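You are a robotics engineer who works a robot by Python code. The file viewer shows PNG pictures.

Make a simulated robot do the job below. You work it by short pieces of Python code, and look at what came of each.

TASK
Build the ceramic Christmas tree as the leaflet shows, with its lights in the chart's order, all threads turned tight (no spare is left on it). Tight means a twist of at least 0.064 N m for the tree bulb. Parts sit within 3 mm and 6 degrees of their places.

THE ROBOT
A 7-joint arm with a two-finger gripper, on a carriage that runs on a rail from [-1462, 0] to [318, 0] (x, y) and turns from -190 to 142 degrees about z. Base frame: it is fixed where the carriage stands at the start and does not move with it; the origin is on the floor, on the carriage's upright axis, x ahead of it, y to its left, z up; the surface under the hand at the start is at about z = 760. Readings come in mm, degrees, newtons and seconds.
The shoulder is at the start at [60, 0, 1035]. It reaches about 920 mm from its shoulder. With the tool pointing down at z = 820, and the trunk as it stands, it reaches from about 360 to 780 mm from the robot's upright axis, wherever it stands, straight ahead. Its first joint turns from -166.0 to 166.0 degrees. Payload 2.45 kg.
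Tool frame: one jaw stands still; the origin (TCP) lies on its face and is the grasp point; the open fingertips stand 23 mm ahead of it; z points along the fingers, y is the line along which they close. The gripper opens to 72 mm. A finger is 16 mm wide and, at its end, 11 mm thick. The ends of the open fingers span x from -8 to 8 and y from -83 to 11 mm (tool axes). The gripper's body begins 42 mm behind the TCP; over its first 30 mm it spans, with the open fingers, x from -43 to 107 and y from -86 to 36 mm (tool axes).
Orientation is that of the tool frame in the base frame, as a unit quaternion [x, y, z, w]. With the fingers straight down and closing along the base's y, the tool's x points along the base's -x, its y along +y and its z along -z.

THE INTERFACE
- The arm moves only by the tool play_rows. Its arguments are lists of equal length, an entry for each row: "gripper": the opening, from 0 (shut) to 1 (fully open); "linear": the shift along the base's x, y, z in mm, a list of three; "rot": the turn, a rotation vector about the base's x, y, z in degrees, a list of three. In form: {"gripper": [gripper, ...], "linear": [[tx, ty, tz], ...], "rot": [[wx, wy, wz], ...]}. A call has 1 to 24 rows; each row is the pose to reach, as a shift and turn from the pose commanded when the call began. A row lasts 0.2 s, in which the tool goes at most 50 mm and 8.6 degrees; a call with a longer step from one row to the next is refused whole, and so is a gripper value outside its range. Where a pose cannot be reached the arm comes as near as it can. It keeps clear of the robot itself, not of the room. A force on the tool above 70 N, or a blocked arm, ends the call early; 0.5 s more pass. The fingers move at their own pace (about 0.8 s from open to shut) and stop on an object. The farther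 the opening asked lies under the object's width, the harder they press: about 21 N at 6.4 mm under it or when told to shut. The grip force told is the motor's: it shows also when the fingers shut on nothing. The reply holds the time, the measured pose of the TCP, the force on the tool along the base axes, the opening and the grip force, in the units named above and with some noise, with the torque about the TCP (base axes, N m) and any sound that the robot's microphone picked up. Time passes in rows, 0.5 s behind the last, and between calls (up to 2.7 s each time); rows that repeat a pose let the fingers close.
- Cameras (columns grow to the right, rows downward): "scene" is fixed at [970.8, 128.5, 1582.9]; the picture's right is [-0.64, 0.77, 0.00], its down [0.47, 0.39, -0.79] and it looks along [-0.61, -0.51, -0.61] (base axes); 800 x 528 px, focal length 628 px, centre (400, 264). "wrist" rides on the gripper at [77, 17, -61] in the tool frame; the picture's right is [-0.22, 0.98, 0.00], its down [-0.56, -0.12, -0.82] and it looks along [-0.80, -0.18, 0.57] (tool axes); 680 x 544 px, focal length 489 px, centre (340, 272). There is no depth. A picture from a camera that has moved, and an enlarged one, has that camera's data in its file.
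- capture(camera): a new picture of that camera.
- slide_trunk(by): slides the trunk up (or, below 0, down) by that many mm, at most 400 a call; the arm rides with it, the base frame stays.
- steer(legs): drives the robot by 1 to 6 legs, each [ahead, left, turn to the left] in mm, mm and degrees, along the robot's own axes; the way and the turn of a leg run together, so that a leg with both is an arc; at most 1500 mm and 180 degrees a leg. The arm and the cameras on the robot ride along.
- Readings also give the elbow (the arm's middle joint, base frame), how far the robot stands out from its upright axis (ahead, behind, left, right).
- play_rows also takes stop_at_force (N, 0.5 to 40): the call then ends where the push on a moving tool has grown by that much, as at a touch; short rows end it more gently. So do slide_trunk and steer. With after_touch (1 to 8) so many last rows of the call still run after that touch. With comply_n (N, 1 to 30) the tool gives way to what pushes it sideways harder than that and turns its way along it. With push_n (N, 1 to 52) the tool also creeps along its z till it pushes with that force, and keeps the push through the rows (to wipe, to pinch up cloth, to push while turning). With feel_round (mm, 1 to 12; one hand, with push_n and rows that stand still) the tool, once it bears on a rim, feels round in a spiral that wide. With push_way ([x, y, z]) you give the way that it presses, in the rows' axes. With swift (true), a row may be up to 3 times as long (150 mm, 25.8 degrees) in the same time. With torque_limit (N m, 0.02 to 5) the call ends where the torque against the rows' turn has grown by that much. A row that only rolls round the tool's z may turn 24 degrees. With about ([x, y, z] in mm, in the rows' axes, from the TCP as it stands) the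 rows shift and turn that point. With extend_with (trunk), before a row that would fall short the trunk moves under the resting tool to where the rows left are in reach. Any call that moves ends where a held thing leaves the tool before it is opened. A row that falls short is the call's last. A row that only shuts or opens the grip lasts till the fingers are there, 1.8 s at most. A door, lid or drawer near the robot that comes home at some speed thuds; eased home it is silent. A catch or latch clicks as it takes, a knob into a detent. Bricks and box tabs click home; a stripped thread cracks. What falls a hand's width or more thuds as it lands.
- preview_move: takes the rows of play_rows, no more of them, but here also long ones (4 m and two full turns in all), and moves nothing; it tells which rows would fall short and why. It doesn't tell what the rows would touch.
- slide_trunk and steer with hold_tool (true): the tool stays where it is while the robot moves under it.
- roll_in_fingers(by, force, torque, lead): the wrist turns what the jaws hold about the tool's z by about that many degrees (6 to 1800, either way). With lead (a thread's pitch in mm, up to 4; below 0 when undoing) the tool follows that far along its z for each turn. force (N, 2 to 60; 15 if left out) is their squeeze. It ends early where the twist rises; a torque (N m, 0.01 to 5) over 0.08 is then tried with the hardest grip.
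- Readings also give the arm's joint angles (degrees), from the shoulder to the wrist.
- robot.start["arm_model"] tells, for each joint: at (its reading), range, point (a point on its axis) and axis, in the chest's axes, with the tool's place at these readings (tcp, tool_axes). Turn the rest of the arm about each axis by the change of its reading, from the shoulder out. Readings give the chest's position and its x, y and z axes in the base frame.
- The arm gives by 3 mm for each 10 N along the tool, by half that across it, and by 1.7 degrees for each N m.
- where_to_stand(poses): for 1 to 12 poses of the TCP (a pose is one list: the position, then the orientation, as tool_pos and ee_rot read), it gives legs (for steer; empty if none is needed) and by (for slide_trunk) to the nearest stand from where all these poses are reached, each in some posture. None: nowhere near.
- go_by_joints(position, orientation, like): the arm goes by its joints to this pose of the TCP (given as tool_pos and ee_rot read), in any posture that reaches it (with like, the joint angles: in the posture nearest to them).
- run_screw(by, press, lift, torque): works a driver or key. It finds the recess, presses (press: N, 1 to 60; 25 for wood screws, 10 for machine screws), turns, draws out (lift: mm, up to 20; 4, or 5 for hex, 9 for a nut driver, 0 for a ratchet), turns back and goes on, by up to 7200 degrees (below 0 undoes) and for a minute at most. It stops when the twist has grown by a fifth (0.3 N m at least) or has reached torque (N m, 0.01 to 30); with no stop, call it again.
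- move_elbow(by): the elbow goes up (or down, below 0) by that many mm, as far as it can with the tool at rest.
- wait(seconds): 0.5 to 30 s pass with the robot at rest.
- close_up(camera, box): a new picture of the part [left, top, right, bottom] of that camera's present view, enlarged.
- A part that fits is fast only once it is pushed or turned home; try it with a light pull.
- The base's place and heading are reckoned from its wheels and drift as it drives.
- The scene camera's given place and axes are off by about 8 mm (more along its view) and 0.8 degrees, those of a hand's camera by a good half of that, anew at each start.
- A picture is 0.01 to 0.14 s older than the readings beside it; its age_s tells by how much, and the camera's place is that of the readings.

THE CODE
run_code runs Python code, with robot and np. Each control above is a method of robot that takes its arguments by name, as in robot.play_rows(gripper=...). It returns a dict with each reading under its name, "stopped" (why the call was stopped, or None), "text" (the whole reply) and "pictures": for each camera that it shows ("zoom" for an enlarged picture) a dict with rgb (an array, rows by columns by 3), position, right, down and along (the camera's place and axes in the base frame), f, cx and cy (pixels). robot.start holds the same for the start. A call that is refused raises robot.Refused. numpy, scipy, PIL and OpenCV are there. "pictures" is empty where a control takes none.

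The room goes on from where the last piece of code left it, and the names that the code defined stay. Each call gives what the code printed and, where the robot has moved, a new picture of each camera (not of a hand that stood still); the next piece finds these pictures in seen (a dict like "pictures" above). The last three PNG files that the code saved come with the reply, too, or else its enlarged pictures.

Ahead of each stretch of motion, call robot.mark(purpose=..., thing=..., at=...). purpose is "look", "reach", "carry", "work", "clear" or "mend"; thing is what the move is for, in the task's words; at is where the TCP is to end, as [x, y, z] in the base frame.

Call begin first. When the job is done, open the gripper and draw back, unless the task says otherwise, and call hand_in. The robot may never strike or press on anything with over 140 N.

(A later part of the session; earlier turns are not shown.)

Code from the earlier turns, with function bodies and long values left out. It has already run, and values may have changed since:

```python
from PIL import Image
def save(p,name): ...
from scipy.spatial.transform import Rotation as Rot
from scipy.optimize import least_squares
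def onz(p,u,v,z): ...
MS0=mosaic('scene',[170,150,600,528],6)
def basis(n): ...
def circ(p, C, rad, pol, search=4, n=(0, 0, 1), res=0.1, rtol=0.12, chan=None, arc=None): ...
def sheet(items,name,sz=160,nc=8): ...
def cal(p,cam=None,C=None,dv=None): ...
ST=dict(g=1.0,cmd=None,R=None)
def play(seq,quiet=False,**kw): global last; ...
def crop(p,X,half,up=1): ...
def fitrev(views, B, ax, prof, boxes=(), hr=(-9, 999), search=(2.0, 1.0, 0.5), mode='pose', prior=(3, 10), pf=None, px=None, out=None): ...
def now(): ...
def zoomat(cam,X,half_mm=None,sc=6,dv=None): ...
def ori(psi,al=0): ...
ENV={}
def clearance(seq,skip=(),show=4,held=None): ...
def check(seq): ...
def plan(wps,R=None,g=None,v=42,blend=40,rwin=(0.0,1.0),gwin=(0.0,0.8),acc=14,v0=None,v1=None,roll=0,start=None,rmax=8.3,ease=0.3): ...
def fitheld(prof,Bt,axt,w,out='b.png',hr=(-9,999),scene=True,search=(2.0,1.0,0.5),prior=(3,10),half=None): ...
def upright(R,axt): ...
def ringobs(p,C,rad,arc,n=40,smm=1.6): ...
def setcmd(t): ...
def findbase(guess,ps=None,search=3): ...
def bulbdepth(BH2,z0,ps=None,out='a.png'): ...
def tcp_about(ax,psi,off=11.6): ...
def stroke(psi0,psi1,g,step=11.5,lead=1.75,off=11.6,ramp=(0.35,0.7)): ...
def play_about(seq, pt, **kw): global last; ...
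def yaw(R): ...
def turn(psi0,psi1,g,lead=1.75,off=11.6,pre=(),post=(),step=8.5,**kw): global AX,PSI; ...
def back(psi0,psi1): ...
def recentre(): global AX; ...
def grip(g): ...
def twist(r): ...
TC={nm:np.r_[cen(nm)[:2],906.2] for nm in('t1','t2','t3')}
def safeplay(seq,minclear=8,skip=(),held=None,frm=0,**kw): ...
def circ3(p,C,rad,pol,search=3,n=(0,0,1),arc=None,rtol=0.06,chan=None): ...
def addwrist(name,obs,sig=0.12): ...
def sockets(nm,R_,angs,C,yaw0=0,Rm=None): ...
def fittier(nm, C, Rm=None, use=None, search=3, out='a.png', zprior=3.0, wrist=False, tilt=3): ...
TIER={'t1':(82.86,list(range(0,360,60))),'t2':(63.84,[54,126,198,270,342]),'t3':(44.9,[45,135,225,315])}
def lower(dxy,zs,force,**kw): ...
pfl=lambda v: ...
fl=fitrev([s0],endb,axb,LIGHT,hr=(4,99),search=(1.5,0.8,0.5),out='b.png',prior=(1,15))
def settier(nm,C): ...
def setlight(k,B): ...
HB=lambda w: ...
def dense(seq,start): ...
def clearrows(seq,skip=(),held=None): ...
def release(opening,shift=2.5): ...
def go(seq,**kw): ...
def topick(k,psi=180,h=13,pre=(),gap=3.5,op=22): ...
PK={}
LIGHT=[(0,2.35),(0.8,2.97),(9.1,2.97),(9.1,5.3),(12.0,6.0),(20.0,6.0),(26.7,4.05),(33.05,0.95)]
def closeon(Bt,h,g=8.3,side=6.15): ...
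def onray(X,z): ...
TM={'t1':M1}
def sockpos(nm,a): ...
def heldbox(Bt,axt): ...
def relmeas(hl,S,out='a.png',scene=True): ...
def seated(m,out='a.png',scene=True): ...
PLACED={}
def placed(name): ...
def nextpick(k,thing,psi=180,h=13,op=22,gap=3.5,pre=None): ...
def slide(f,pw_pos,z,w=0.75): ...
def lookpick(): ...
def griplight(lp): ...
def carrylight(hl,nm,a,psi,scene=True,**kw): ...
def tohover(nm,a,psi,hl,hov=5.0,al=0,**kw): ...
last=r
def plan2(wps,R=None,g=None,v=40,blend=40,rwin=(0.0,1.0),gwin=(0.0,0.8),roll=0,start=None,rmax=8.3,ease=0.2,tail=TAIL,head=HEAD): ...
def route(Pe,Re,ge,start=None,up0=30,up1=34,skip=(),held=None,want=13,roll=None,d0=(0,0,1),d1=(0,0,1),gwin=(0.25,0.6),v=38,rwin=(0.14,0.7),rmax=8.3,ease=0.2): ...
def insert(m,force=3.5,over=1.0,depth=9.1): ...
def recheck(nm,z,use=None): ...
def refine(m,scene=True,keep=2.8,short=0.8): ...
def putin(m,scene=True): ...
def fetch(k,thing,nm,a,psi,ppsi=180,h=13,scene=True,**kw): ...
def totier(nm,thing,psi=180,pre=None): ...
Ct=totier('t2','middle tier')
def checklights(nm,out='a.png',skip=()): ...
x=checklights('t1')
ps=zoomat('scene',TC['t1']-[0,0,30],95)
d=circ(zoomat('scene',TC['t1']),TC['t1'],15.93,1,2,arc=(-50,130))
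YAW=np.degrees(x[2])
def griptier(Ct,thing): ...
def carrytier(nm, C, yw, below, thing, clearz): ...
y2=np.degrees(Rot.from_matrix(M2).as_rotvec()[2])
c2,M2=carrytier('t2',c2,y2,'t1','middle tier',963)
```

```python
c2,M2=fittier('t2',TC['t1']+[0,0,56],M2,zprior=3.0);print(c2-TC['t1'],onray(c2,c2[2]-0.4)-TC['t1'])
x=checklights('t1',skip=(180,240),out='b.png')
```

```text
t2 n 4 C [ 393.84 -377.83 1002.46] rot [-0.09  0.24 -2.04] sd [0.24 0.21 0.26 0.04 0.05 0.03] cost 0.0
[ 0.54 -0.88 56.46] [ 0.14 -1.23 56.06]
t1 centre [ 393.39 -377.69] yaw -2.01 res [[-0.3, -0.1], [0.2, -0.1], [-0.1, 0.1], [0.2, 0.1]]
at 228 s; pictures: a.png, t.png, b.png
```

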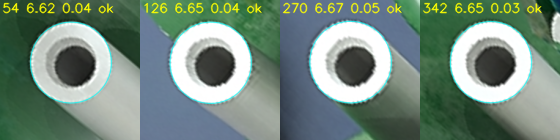

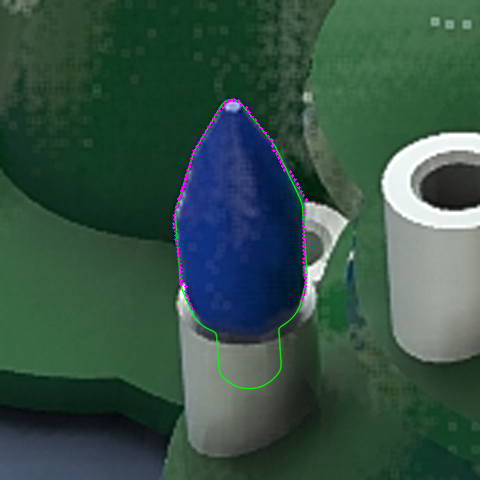

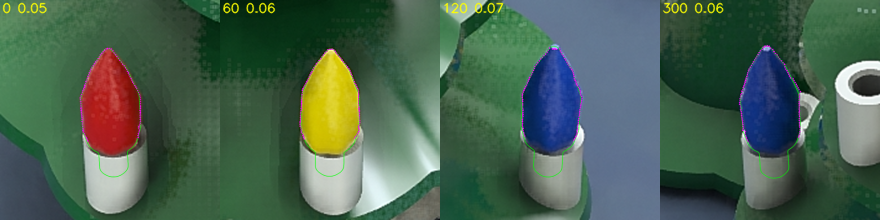

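```python
r=lower([0,0.4],[0.1,0.6,1.5,3,5,7.5,10,12,13.3,14.5,15.7,16.9,18],8)
t,R,p=now();zc=t[2]-9.5;print(zc-946)
c2,M2=fittier('t2',np.r_[TC['t1'][:2],zc],M2,zprior=3.0);print(c2-TC['t1'])
```

```text
time_s: 230.6 | tool_pos: [393.2, -357.2, 998.1] | wrist_force: [-0.3, -0.1, -3.3] | moment: [0.03, -0.02, 0.02] | width: 40.7 | grasp_force: 20.6 | joint angles: [58.9, 8.6, -21.6, 122.6, -11.5, 58.0, -96.6] | joints allow a turn about the tool's z of: [360.0, -80.0] | stopped in row 12: the force on the tool changed by as much as was asked; the commanded pose now lies on the row's line, as far along as the tool got
!! stopped stopped in row 12: the force on the tool changed by as much as was asked; the commanded pose now lies on the row's line, as far along as the tool got
went down 12.9
42.58457045890316
t2 n 4 C [ 393.07 -376.01  989.29] rot [-0.03  0.15 -2.  ] sd [0.24 0.21 0.27 0.04 0.05 0.03] cost 0.0
[-0.23  0.94 43.29]
at 231 s; pictures: scene, wrist, a.png
```

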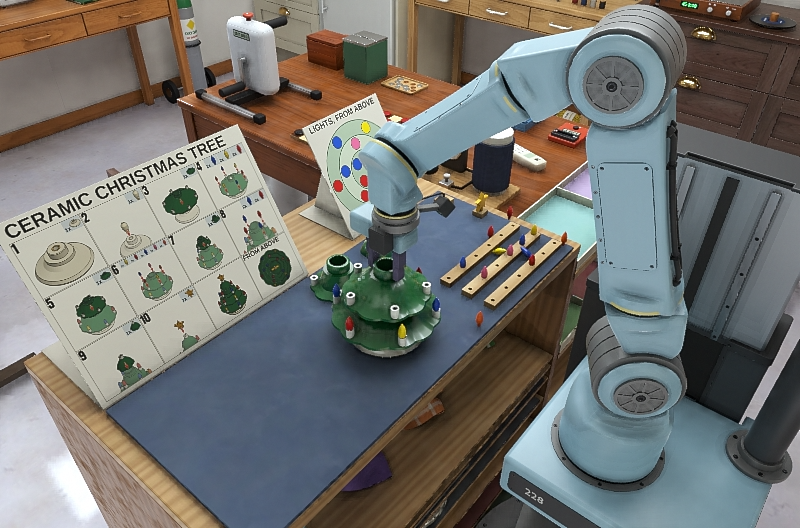

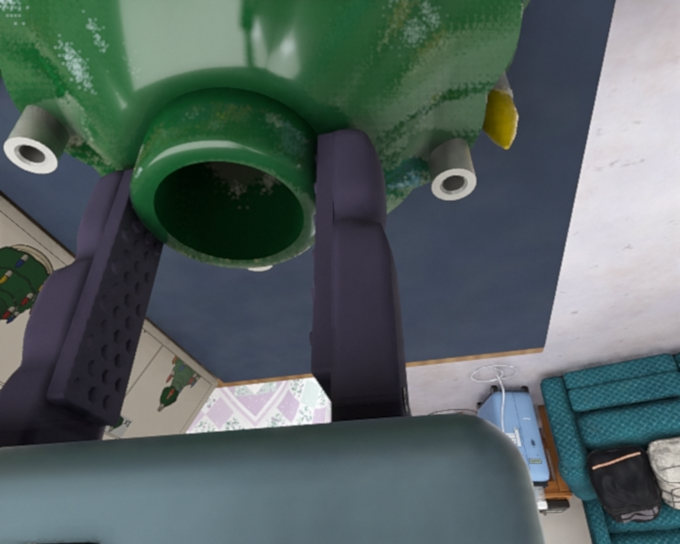

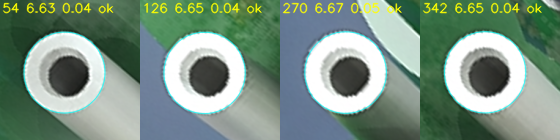

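```python
TC['t2']=np.array([393.0,-376.8,987.9]);TM['t2']=Rot.from_rotvec([0,0,np.radians(-2.0)]).as_matrix();settier('t2',TC['t2'])
def roomfor(nm,a,psi,h=12.5):
    S=sockpos(nm,a);R_=ori(psi);T=S-[0,0,9.1]-R_.apply([0,-5.8,23+h]);keep=ENV[nm];n0=len(keep)-20*len(TIER[nm][1]);ENV[nm]=keep[:n0]
    c=min(clearrows([(T,R_,21/72),(T+R_.apply([0,2.8,0]),R_,21/72)]));ENV[nm]=keep;return c[0]
for a in TIER['t2'][1]: print(a,[(p_,roomfor('t2',a,p_)) for p_ in range(120,251,10)])
c0=ST['cmd']-[0,0,1.2];R0=ST['R'];yo=R0.apply([0,1,0])
pre=[(c0,R0,ST['g']),(c0+0.3*yo,R0,50/72),(c0+3.2*yo,R0,50/72)]
lp=nextpick('blue15','blue light',gap=4.5,op=24,pre=pre)
c2,M2=fittier('t2',TC['t2'],TM['t2'],zprior=3.0);print(c2-TC['t1'])
```

```text
54 [(120, -1.4), (130, -1.4), (140, -1.4), (150, -1.4), (160, -1.4), (170, -1.0), (180, 0.0), (190, 2.4), (200, 5.2), (210, 6.7), (220, 9.1), (230, 10.9), (240, 9.7), (250, 7.8)]
126 [(120, 10.2), (130, 10.4), (140, 8.2), (150, 5.7), (160, 4.9), (170, 1.2), (180, -0.6), (190, -1.4), (200, -1.4), (210, -1.4), (220, -1.4), (230, -1.4), (240, -1.4), (250, -0.9)]
198 [(120, 2.0), (130, 2.1), (140, 3.3), (150, 4.4), (160, 5.2), (170, 6.0), (180, 8.2), (190, 9.9), (200, 10.8), (210, 8.6), (220, 6.1), (230, 5.1), (240, 2.6), (250, -0.1)]
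270 [(120, 5.3), (130, 5.2), (140, 3.2), (150, 2.3), (160, 2.5), (170, 2.7), (180, 3.2), (190, 2.5), (200, 2.4), (210, 2.5), (220, 3.9), (230, 5.1), (240, 5.8), (250, 7.7)]
342 [(120, 3.7), (130, 5.2), (140, 7.2), (150, 9.5), (160, 10.7), (170, 9.4), (180, 7.3), (190, 5.5), (200, 5.2), (210, 3.9), (220, 2.8), (230, 2.0), (240, 2.4), (250, 3.2)]
route rows 17 extra 12 12 margin 0.4 (13.4, 'fixed', 't2') end (3.8, 'fixed', 'racks')
preview 20 every row is in reach
time_s: 234.9 | tool_pos: [179.9, -360.1, 889.0] | wrist_force: [0.1, -0.5, 0.3] | moment: [0.02, 0.02, -0.02] | width: 23.9 | grasp_force: 0.0 | joint angles: [90.4, 24.0, -25.8, 126.9, 9.3, 38.2, -140.2] | joints allow a turn about the tool's z of: [360.0, -80.0]
pos err [ 0.49 -0.04  0.98] rot err [ 0.16 -0.18  0.06]
seen vs map [ 0.32 -0.93 -0.02] tool [  0.3  -11.4   36.97] med 0.08 [126]
t2 n 5 C [ 392.86 -376.1   989.15] rot [-0.03  0.02 -1.98] sd [0.22 0.19 0.25 0.03 0.03 0.02] cost 0.1
[-0.44  0.85 43.15]
at 235 s; pictures: scene, wrist, b.png, a.png
```

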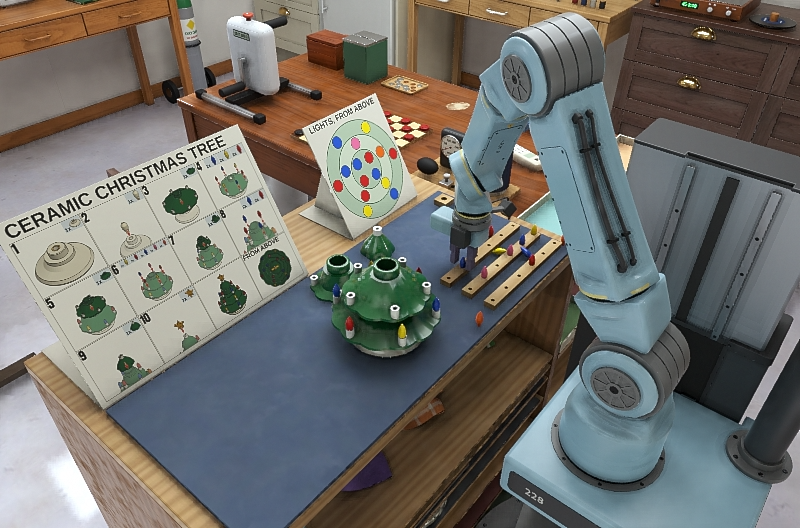

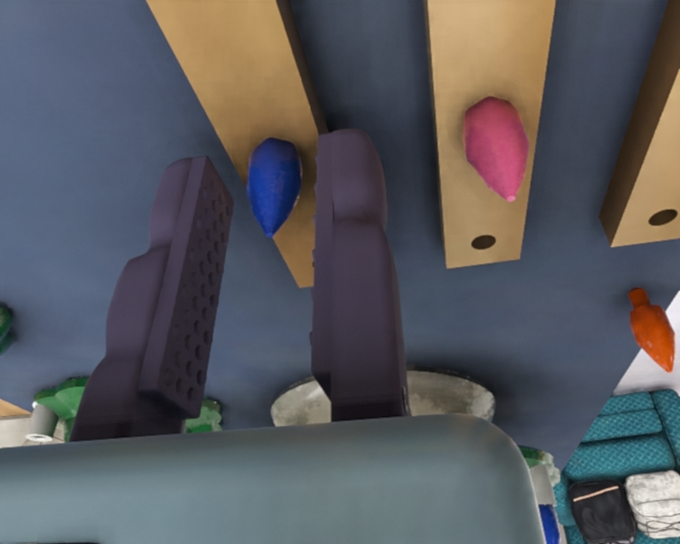

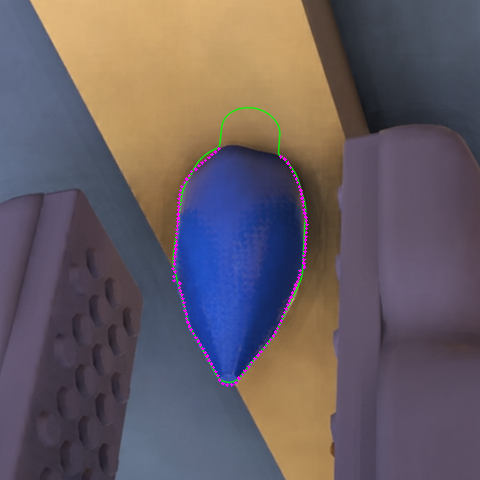

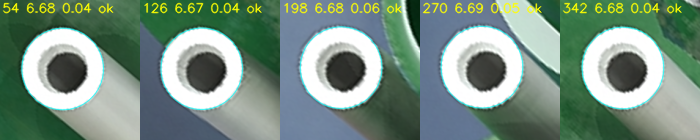

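```python
ZT2=988.8;TC['t2']=onray(c2,ZT2);TM['t2']=Rot.from_rotvec([0,0,np.radians(-1.98)]).as_matrix();settier('t2',TC['t2'])
hl=griplight(lp);m=carrylight(hl,'t2',342,190)
```

```text
shift [-0.3  -5.25 -0.97]
time_s: 236.6 | tool_pos: [177.9, -365.1, 886.3] | wrist_force: [-0.1, -0.3, 0.5] | mean force: [-0.28, -0.03, -0.19] | moment: [-0.03, 0.0, 0.01] | width: 11.5 | grasp_force: 8.6 | joint angles: [90.4, 24.5, -25.6, 126.3, 9.4, 38.1, -140.0] | joints allow a turn about the tool's z of: [360.0, -80.0]
in hand [ 0.39 -6.02 35.22] 0.098
route rows 20 extra 96 24 margin 2.5 (15.5, 'held', 't2') end (5.0, 'held', 't2')
preview 20 every row is in reach
time_s: 240.9 | tool_pos: [451.0, -392.4, 992.9] | wrist_force: [-0.4, -1.0, 1.1] | moment: [0.02, 0.0, -0.01] | width: 11.5 | grasp_force: 10.2 | joint angles: [57.9, 15.0, -16.3, 114.4, -11.1, 60.3, -103.1] | joints allow a turn about the tool's z of: [360.0, -80.0]
pos err [-0.98  0.19 -0.88] rot err [0.15 0.27 0.29]
socket [ 452.56 -398.22  953.85] (vs plan [ 0.05 -0.01  0.  ] ) hand shift [0.8  0.38 1.4 ] | light tool [ 0.49 -5.73 34.88] tilt [-0.93 -0.26] med 0.063 [92, 81] => d [ 0.52 -0.94 -5.84]
at 241 s; pictures: scene, wrist, c.png, t.png, a.png
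```

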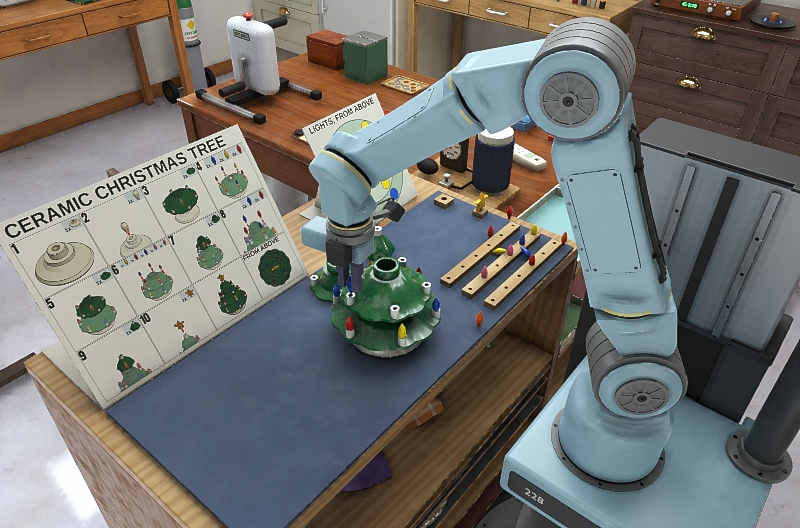

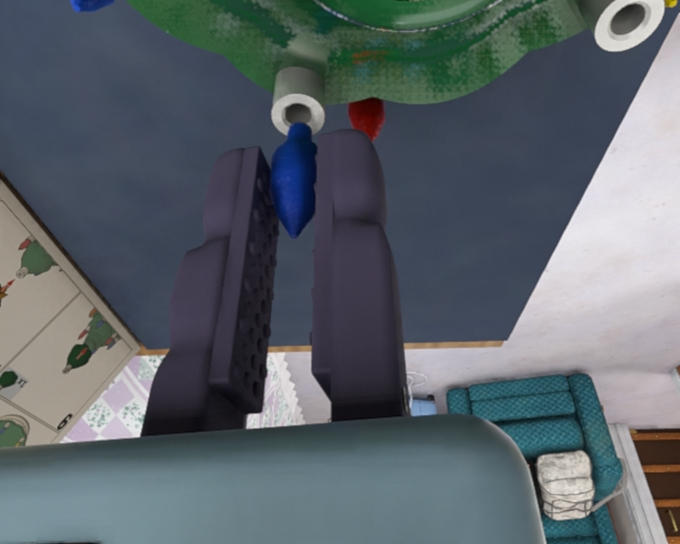

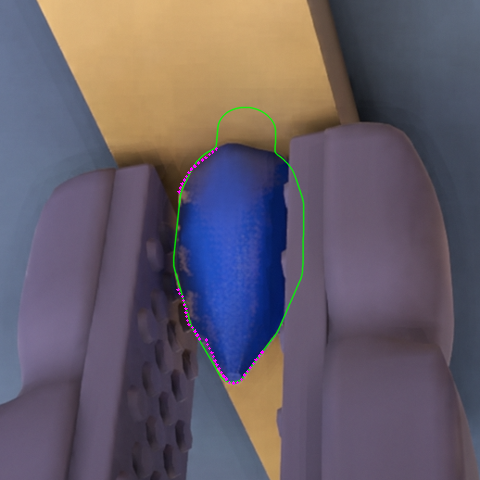

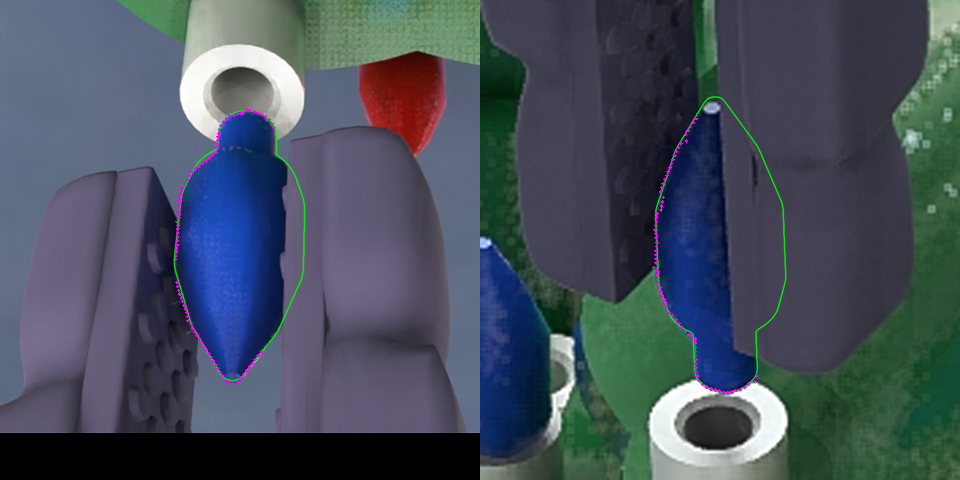

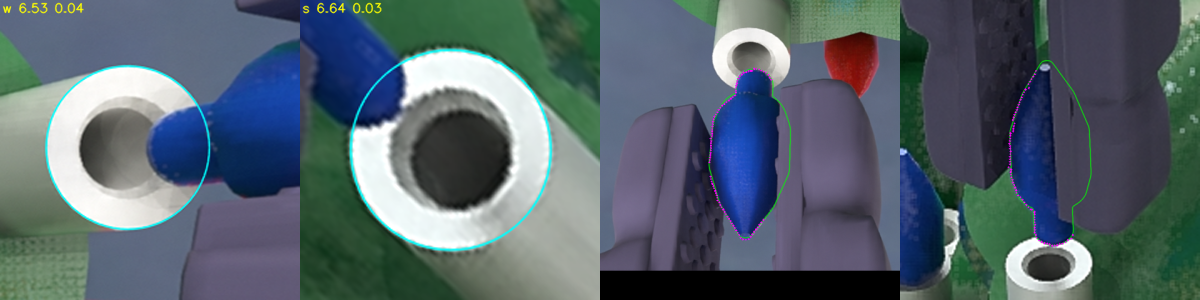

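```python
def putin(m,scene=True,gain=0.6):
    d=m['d'].copy();n=np.linalg.norm(d[:2]);assert n<2.0 and m['okw'] and m['med']<0.15 and 1.5<-d[2]<9
    mm=dict(m);d[:2]*=gain*max(0,n-0.2)/n;mm['d']=d;z0=now()[0][2]
    robot.mark(purpose='work',thing=PK['thing'],at=(ST['cmd']+d+[0,0,-9]).tolist())
    r=insert(mm,force=3.0,over=0.6);dz=z0-now()[0][2];print('sank',round(dz,1),'of',round(9.1-d[2],1))
    f=seated(m,scene=scene,out='s.png');e=f['B'][2]-(m['S'][2]-9.1)
    assert abs(dz-(9.1-d[2]))<2.5 and e<1.5,'not seated'
    placed(PK['thing']);return f
def free(nm): return [a for a in TIER[nm][1] if (nm,a) not in PLACED]
def fetch(k,thing,nm,a,psi,ppsi=180,h=13,scene=True,z=None,pre=None,**kw):
    lp=nextpick(k,thing,gap=4.5,op=24,h=h,psi=ppsi,pre=pre)
    if z and len(free(nm))>=3:
        try: recheck(nm,z,free(nm))
        except Exception as e: print('no recheck',e)
    hl=griplight(lp);m=carrylight(hl,nm,a,psi,scene=scene,**kw)
    if 1.5<np.linalg.norm(m['d'][:2])<4.5 and m['okw'] and m['med']<0.15: m=refine(m,scene=scene,short=0.7)
    return m
putin(m);m=fetch('pink23','pink light','t2',270,232,z=ZT2)
```

```text
time_s: 244.0 | tool_pos: [450.9, -393.9, 978.3] | wrist_force: [0.1, 0.2, 0.3] | moment: [-0.01, -0.01, -0.02] | width: 11.5 | grasp_force: 10.3 | joint angles: [58.1, 16.2, -16.2, 115.6, -9.6, 57.3, -102.7] | joints allow a turn about the tool's z of: [360.0, -80.0] | stopped in row 11: the force on the tool changed by as much as was asked; the commanded pose now lies on the row's line, as far along as the tool got
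!! stopped stopped in row 11: the force on the tool changed by as much as was asked; the commanded pose now lies on the row's line, as far along as the tool got
went down 15.2
sank 14.6 of 14.9
light vs seat [-0.08 -1.15 -0.78] tilt [-3.12  0.89] tool [-0.29 -6.41 34.57]
route rows 22 extra 36 60 margin 2.2 (15.2, 'moving', 't2') end (3.8, 'fixed', 'racks')
preview 24 every row is in reach
time_s: 249.2 | tool_pos: [89.3, -313.0, 889.5] | wrist_force: [0.9, 0.3, 9.5] | moment: [-0.12, -0.04, 0.0] | width: 23.4 | grasp_force: 0.0 | joint angles: [103.8, 24.1, -27.8, 126.7, 10.6, 38.6, -156.8] | joints allow a turn about the tool's z of: [360.0, -60.0]
pos err [ 1.06 -0.47  2.85] rot err [-0.3   0.06  0.19]
seen vs map [ 0.21 -0.32 -0.22] tool [  0.84 -10.04  39.13] med 0.06 [120]
t2 n 4 C [ 393.01 -376.17  988.89] rot [-0.04  0.05 -2.39] sd [0.18 0.15 0.2  0.04 0.04 0.03] cost 0.4
[ 392.93 -376.25  988.8 ]
shift [-0.84 -3.89 -3.13]
time_s: 250.3 | tool_pos: [89.2, -318.4, 890.3] | wrist_force: [1.5, -1.9, 15.8] | mean force: [1.26, -1.21, 16.99] | moment: [-0.24, -0.03, 0.01] | width: 11.9 | grasp_force: 11.7 | joint angles: [103.7, 24.4, -27.6, 125.9, 10.6, 38.7, -156.6] | joints allow a turn about the tool's z of: [360.0, -60.0]
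in hand [-1.54 -6.39 38.88] 0.077
route rows 19 extra 0 0 margin 2.0 (15.0, 'held', 't2') end (5.0, 'held', 't2')
preview 19 every row is in reach
time_s: 254.3 | tool_pos: [384.2, -436.0, 997.5] | wrist_force: [0.1, 0.8, -1.1] | moment: [-0.01, -0.01, 0.02] | width: 11.6 | grasp_force: 11.6 | joint angles: [71.6, 17.8, -12.3, 109.0, -12.8, 62.8, -154.6] | joints allow a turn about the tool's z of: [360.0, -20.0]
pos err [ 0.13  1.23 -0.72] rot err [-0.07  0.37 -0.02]
socket [ 390.2  -440.11  953.85] (vs plan [-0.07 -0.08  0.  ] ) hand shift [0.92 0.7  1.22] | light tool [ 0.08 -5.1  39.37] tilt [ 2.71 -1.48] med 0.076 [93, 95] => d [ 1.15 -1.49 -4.98]
socket [ 390.2  -440.11  953.85] (vs plan [ 0. -0.  0.] ) hand shift [0.76 0.47 0.89] | light tool [ 0.09 -4.91 39.19] tilt [ 1.86 -2.24] med 0.078 [100, 91] => d [-0.04 -0.01 -1.69]
asked [ 0.72 -0.94 -2.18] got [ 1.18 -1.48 -3.3 ]
at 255 s; pictures: scene, wrist, c.png, t.png, a.png
```

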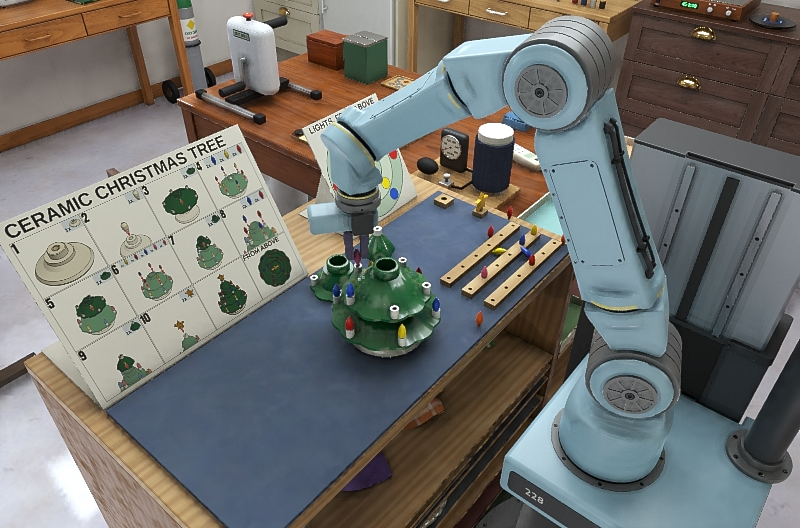

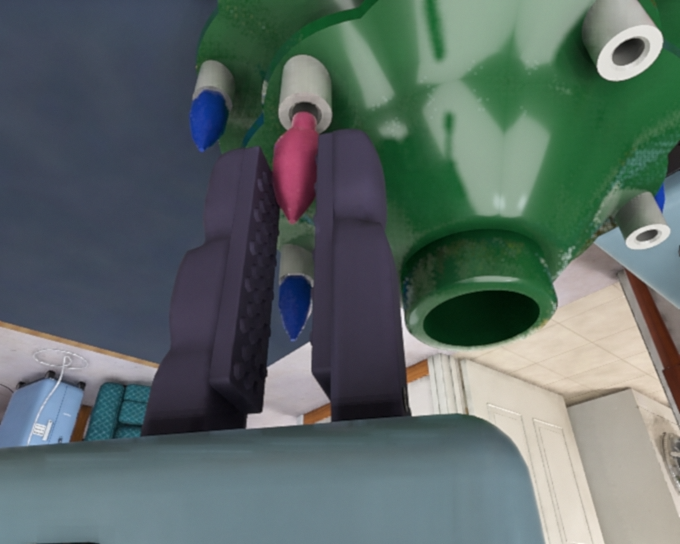

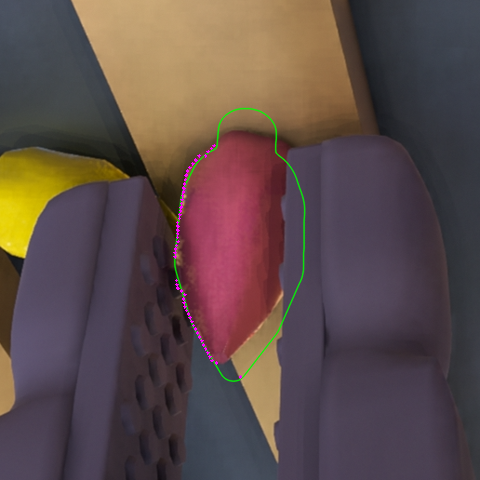

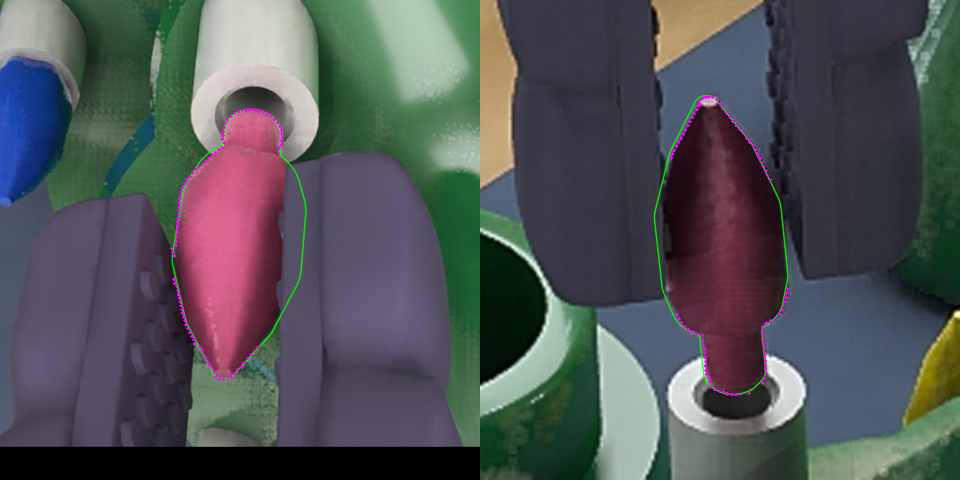

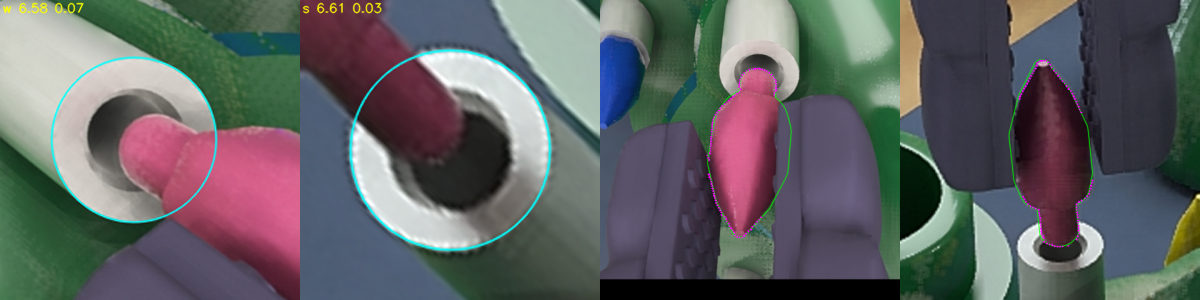

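```python
ps=zoomat('scene',[80,-325,860]);s0=cal(MS0)
a=crop(s0,[80,-325,860],200,2);b=crop(ps,[80,-325,860],200,2)
Image.fromarray(np.hstack([a['rgb'],b['rgb']])).save('a.png')
```

```text
at 255 s; pictures: a.png
```

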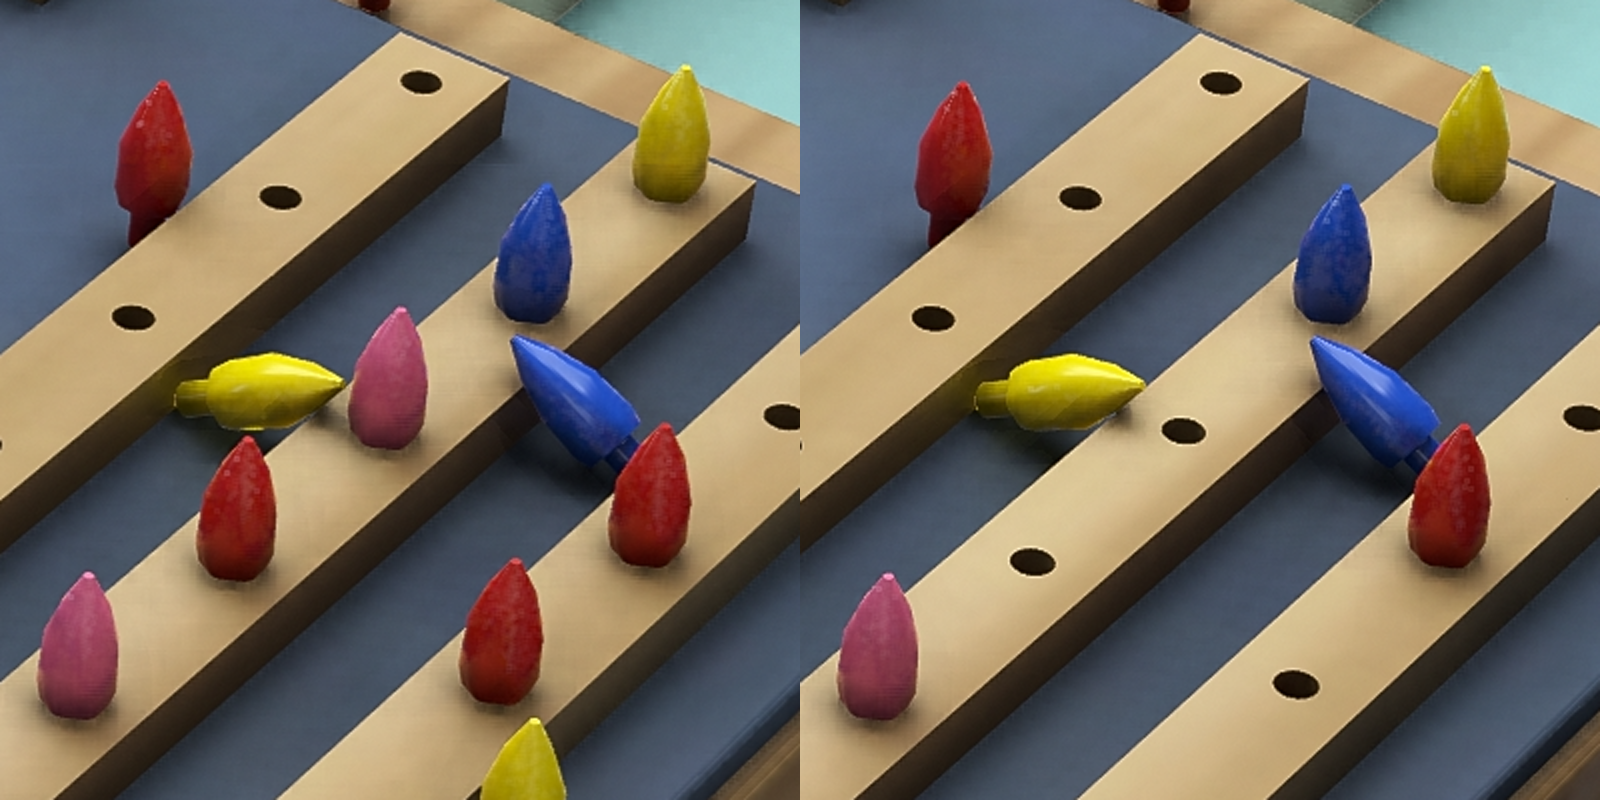

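```python
s0=cal(MS0)
ty=onz(a,345,384,866.5);ey=onz(a,180,400,851.5);axy=(ty-ey)/np.linalg.norm(ty-ey);print(ty,ey,np.linalg.norm(ty-ey))
def revpts(B,ax):
    e1,e2=basis(ax);th=np.linspace(0,2*np.pi,10,endpoint=False)
    return np.vstack([B+ax*h+r_*(np.cos(th)[:,None]*e1+np.sin(th)[:,None]*e2) for h,r_ in[(0,3),(9,5.3),(12,6),(16,6),(20,6),(26.7,4),(33,1)]])
ENV['leanY']=revpts(ey,axy);ENV['lean']=revpts(fl['B']-[1.5,0,1],fl['ax'])
_np=nextpick
def nextpick(*a,**k):
    lp=_np(*a,**k);assert np.linalg.norm(last['wrist_force'])<3,'contact';return lp
putin(m);m=fetch('red33','red light','t2',54,222,z=ZT2)
```

```text
[  89.86 -330.22  866.5 ] [  92.61 -358.18  851.5 ] 31.85250311248387
time_s: 257.5 | tool_pos: [383.4, -438.5, 984.5] | wrist_force: [-0.1, -0.2, 1.9] | moment: [0.01, 0.02, -0.02] | width: 11.6 | grasp_force: 11.1 | joint angles: [71.9, 19.1, -12.2, 109.9, -11.6, 60.2, -154.3] | joints allow a turn about the tool's z of: [360.0, -20.0]
went down 11.4
sank 10.2 of 10.8
light vs seat [-2.41 -1.39 -1.05] tilt [ 2.21 -1.42] tool [-0.32 -5.31 39.9 ]
route rows 20 extra 12 12 margin 0.7 (13.7, 'moving', 't2_270') end (3.8, 'fixed', 'racks')
preview 22 every row is in reach
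time_s: 262.6 | tool_pos: [88.2, -265.1, 886.4] | wrist_force: [0.0, 0.2, -0.4] | moment: [0.01, 0.03, -0.02] | width: 23.6 | grasp_force: 0.1 | joint angles: [112.2, 20.1, -22.4, 133.3, 7.2, 33.7, -156.1] | joints allow a turn about the tool's z of: [360.0, -60.0]
pos err [-0.1  -0.5  -0.13] rot err [ 0.06 -0.13  0.39]
seen vs map [-0.39  0.47 -0.46] tool [ 0.44 -9.46 36.31] med 0.082 [124]
t2 n 3 C [ 392.87 -376.87  988.83] rot [-0.03  0.03 -2.92] sd [0.2  0.15 0.2  0.07 0.06 0.03] cost 0.2
[ 392.84 -376.89  988.8 ]
shift [-0.44 -3.31 -0.31]
time_s: 263.7 | tool_pos: [88.4, -269.9, 887.4] | wrist_force: [0.1, -0.6, 0.0] | mean force: [0.53, 0.24, 0.01] | moment: [-0.02, -0.01, 0.02] | width: 11.6 | grasp_force: 10.3 | joint angles: [111.9, 20.4, -22.4, 132.8, 7.2, 34.0, -155.8] | joints allow a turn about the tool's z of: [360.0, -60.0]
in hand [ 0.38 -5.76 36.4 ] 0.05
route rows 20 extra 12 0 margin 0.4 (13.4, 'held', 't2') end (5.0, 'held', 't2')
preview 20 every row is in reach
time_s: 267.9 | tool_pos: [427.4, -322.8, 994.0] | wrist_force: [0.1, 0.6, -0.2] | moment: [0.0, 0.0, -0.01] | width: 11.6 | grasp_force: 11.2 | joint angles: [69.5, 5.3, -2.0, 127.0, -14.7, 55.5, -128.1] | joints allow a turn about the tool's z of: [300.0, -40.0]
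pos err [-0.85  0.02 -1.09] rot err [-0.24  0.08  0.01]
socket [ 432.95 -327.22  953.85] (vs plan [0.01 0.   0.  ] ) hand shift [0.93 0.68 1.55] | light tool [ 0.1  -6.12 36.51] tilt [1.33 0.36] med 0.095 [66, 99] => d [-0.47 -0.46 -5.36]
at 268 s; pictures: scene, wrist, c.png, t.png, a.png
```

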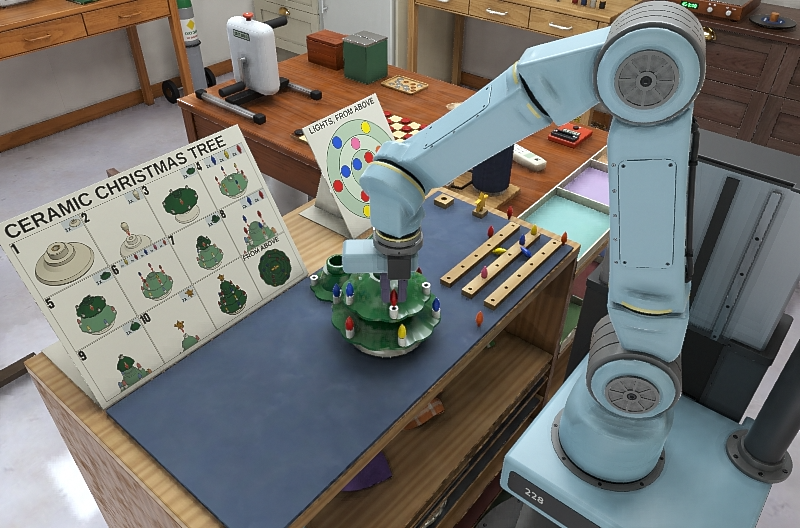

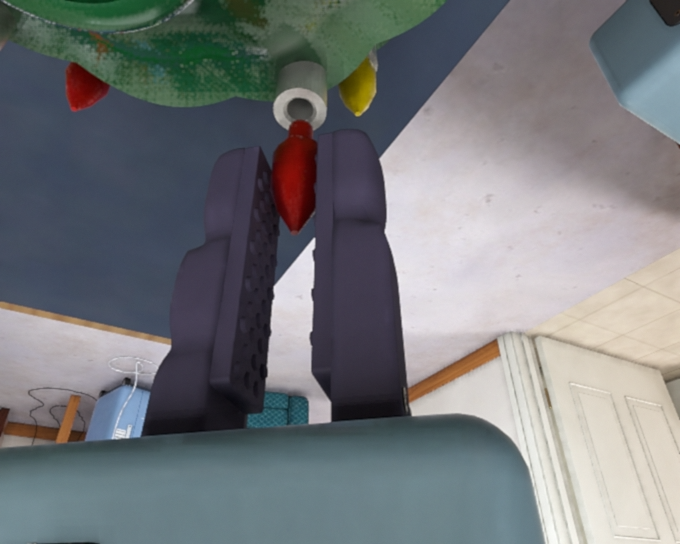

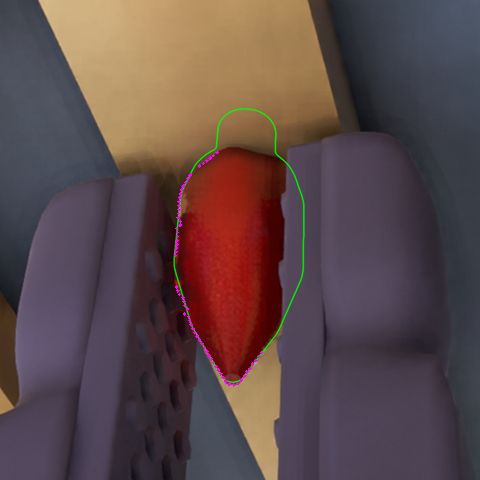

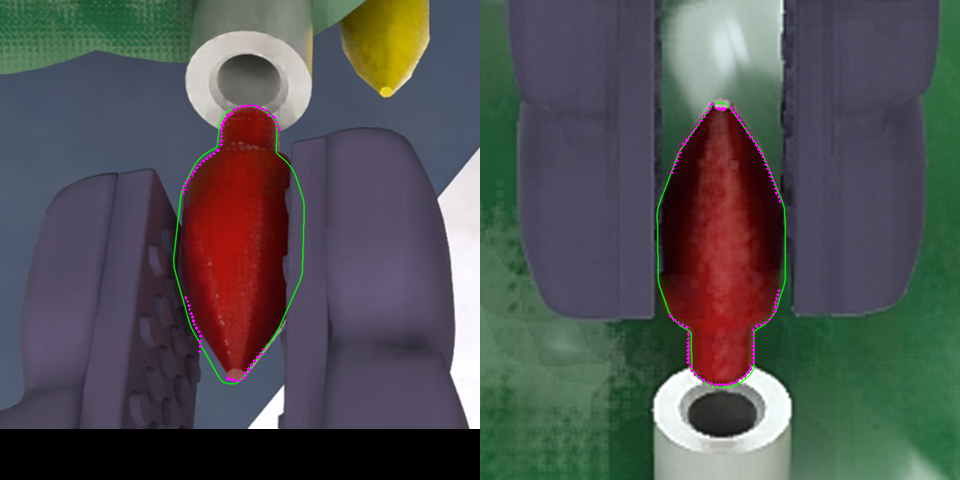

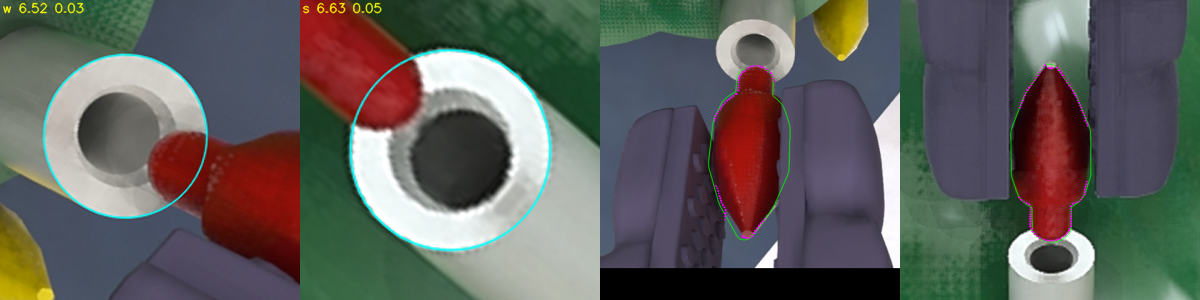

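```python
print([(p_,roomfor('t2',126,p_)) for p_ in range(60,111,5)])
putin(m)
m=fetch('yel21','yellow light','t2',126,84,ppsi=150)
```

```text
[(60, 2.4), (65, 2.7), (70, 3.0), (75, 4.4), (80, 5.1), (85, 5.1), (90, 5.4), (95, 5.7), (100, 6.5), (105, 7.7), (110, 8.8)]
time_s: 270.3 | tool_pos: [430.0, -323.3, 980.0] | wrist_force: [-0.1, 0.8, 1.5] | moment: [0.03, -0.02, 0.07] | width: 11.6 | grasp_force: 10.6 | joint angles: [69.4, 6.8, -2.1, 128.3, -13.6, 52.2, -127.2] | joints allow a turn about the tool's z of: [310.0, -50.0]
went down 15.1
sank 14.2 of 14.5
light vs seat [ 1.38 -0.02 -1.34] tilt [-1.12 -0.97] tool [-0.83 -6.11 36.53]
route rows 22 extra 36 0 margin 2.7 (15.7, 'moving', 't2') end (3.8, 'fixed', 'racks')
preview 24 every row is in reach
time_s: 275.5 | tool_pos: [4.6, -314.5, 886.6] | wrist_force: [-0.3, 1.4, -0.8] | moment: [0.01, 0.03, 0.03] | width: 23.1 | grasp_force: 0.1 | joint angles: [116.3, 29.8, -24.5, 115.8, 7.2, 44.8, -134.6] | joints allow a turn about the tool's z of: [360.0, -60.0]
pos err [-0.49 -0.95 -0.09] rot err [ 0.44 -0.05  0.28]
seen vs map [-1.46  0.07  0.1 ] tool [  1.29 -10.25  35.74] med 0.066 [126]
shift [-3.16 -2.91  0.26]
time_s: 276.8 | tool_pos: [2.6, -317.2, 888.4] | wrist_force: [0.0, -0.8, 0.9] | mean force: [-0.47, -0.67, -0.26] | moment: [-0.05, 0.01, 0.02] | width: 11.6 | grasp_force: 11.3 | joint angles: [116.4, 30.2, -24.4, 114.9, 7.0, 45.4, -134.6] | joints allow a turn about the tool's z of: [360.0, -60.0]
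in hand [-0.35 -5.84 36.81] 0.057
route rows 20 extra 0 0 margin 0.5 (13.5, 'held', 'blue22') end (5.0, 'held', 't2')
preview 20 every row is in reach
time_s: 280.9 | tool_pos: [363.6, -323.5, 995.1] | wrist_force: [1.0, -0.4, -0.1] | moment: [0.0, 0.0, -0.01] | width: 11.6 | grasp_force: 11.2 | joint angles: [56.5, 3.8, -27.0, 129.1, -12.5, 55.7, -4.0] | joints allow a turn about the tool's z of: [180.0, -170.0]
pos err [-0.18  0.22  0.  ] rot err [0.17 0.   0.4 ]
socket [ 358.86 -322.48  953.85] (vs plan [0.87 0.92 0.  ] ) hand shift [1.25 0.31 1.17] | light tool [-0.21 -5.74 35.8 ] tilt [0.95 1.92] med 0.073 [89, 73] => d [-0.3   0.2  -7.18]
at 281 s; pictures: scene, wrist, c.png, t.png, a.png
```

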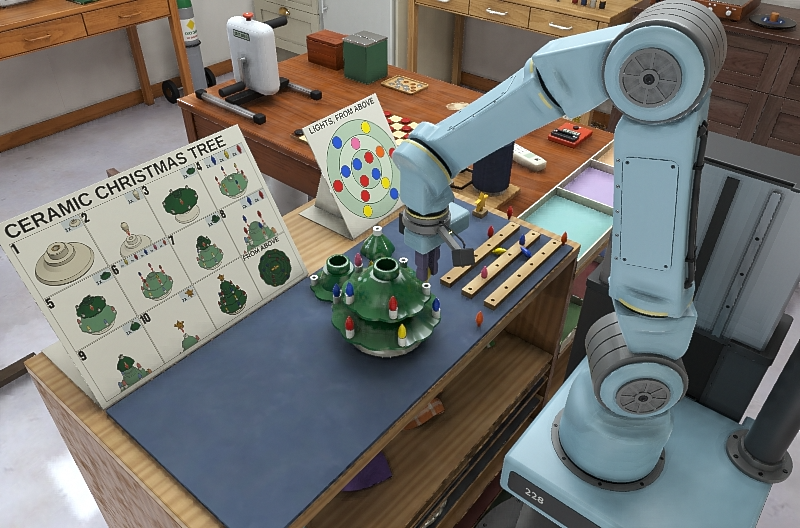

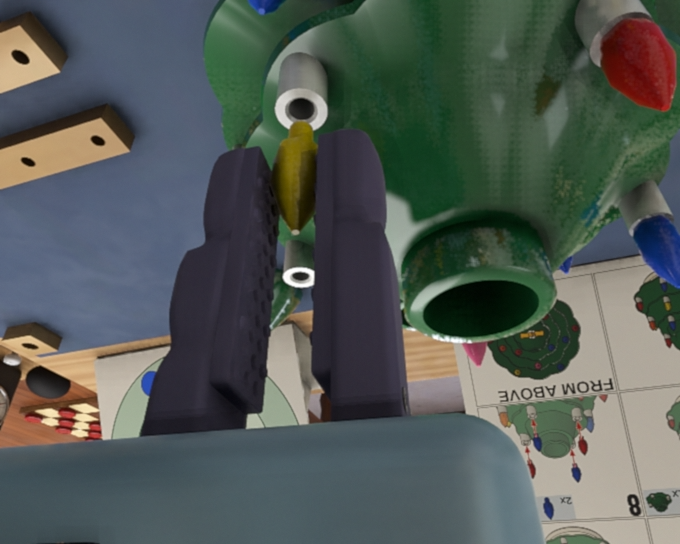

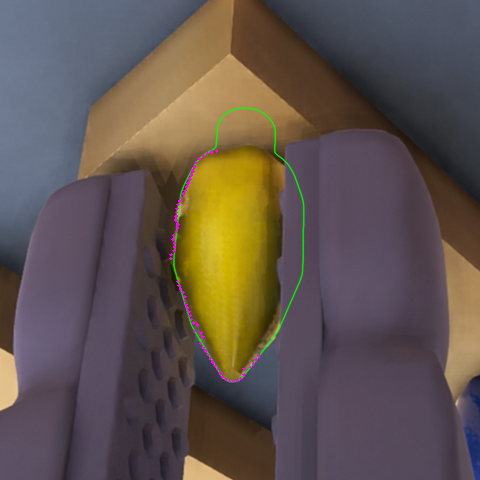

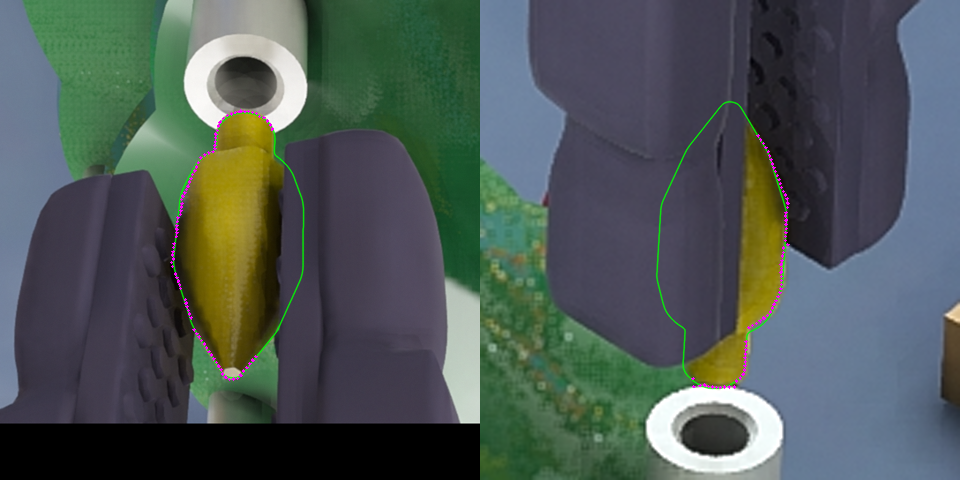

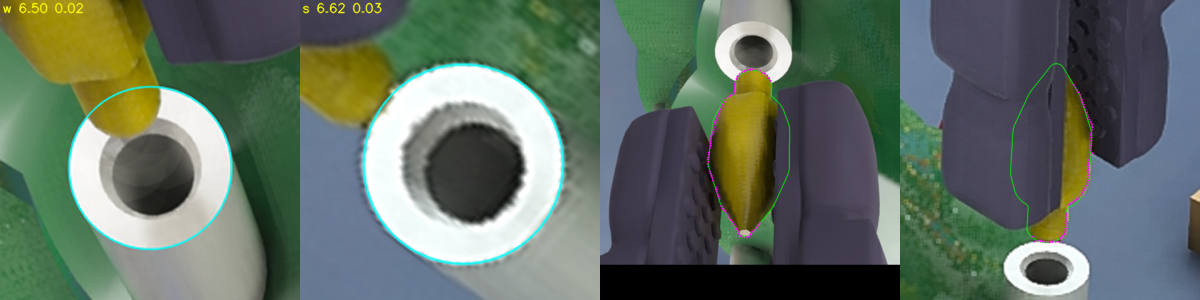

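```python
TM['t2']=Rot.from_rotvec([0,0,np.radians(-4.0)]).as_matrix()
putin(m)
lp=nextpick('orM2','orange light',psi=150,gap=4.5,op=24,h=14.5)
```

```text
time_s: 282.6 | tool_pos: [364.0, -323.1, 987.7] | wrist_force: [1.1, 0.1, -0.1] | moment: [-0.02, 0.02, -0.03] | width: 11.6 | grasp_force: 10.7 | joint angles: [56.7, 4.7, -27.1, 129.9, -11.3, 53.7, -4.1] | joints allow a turn about the tool's z of: [180.0, -170.0] | stopped in row 6: the force on the tool changed by as much as was asked; the commanded pose now lies on the row's line, as far along as the tool got
!! stopped stopped in row 6: the force on the tool changed by as much as was asked; the commanded pose now lies on the row's line, as far along as the tool got
went down 8.0
sank 8.0 of 16.3
light vs seat [ 0.39 -0.45 -0.09] tilt [ 0.04 -0.09] tool [-0.33 -4.55 43.03]
Traceback (most recent call last):
  File "code91", line 2, in <module>
    putin(m)
    ~~~~~^^^
  File "code87", line 7, in putin
    assert abs(dz-(9.1-d[2]))<2.5 and e<1.5,'not seated'
           ^^^^^^^^^^^^^^^^^^^^^^^^^^^^^^^^
AssertionError: not seated
at 283 s; pictures: scene, wrist, s.png
```

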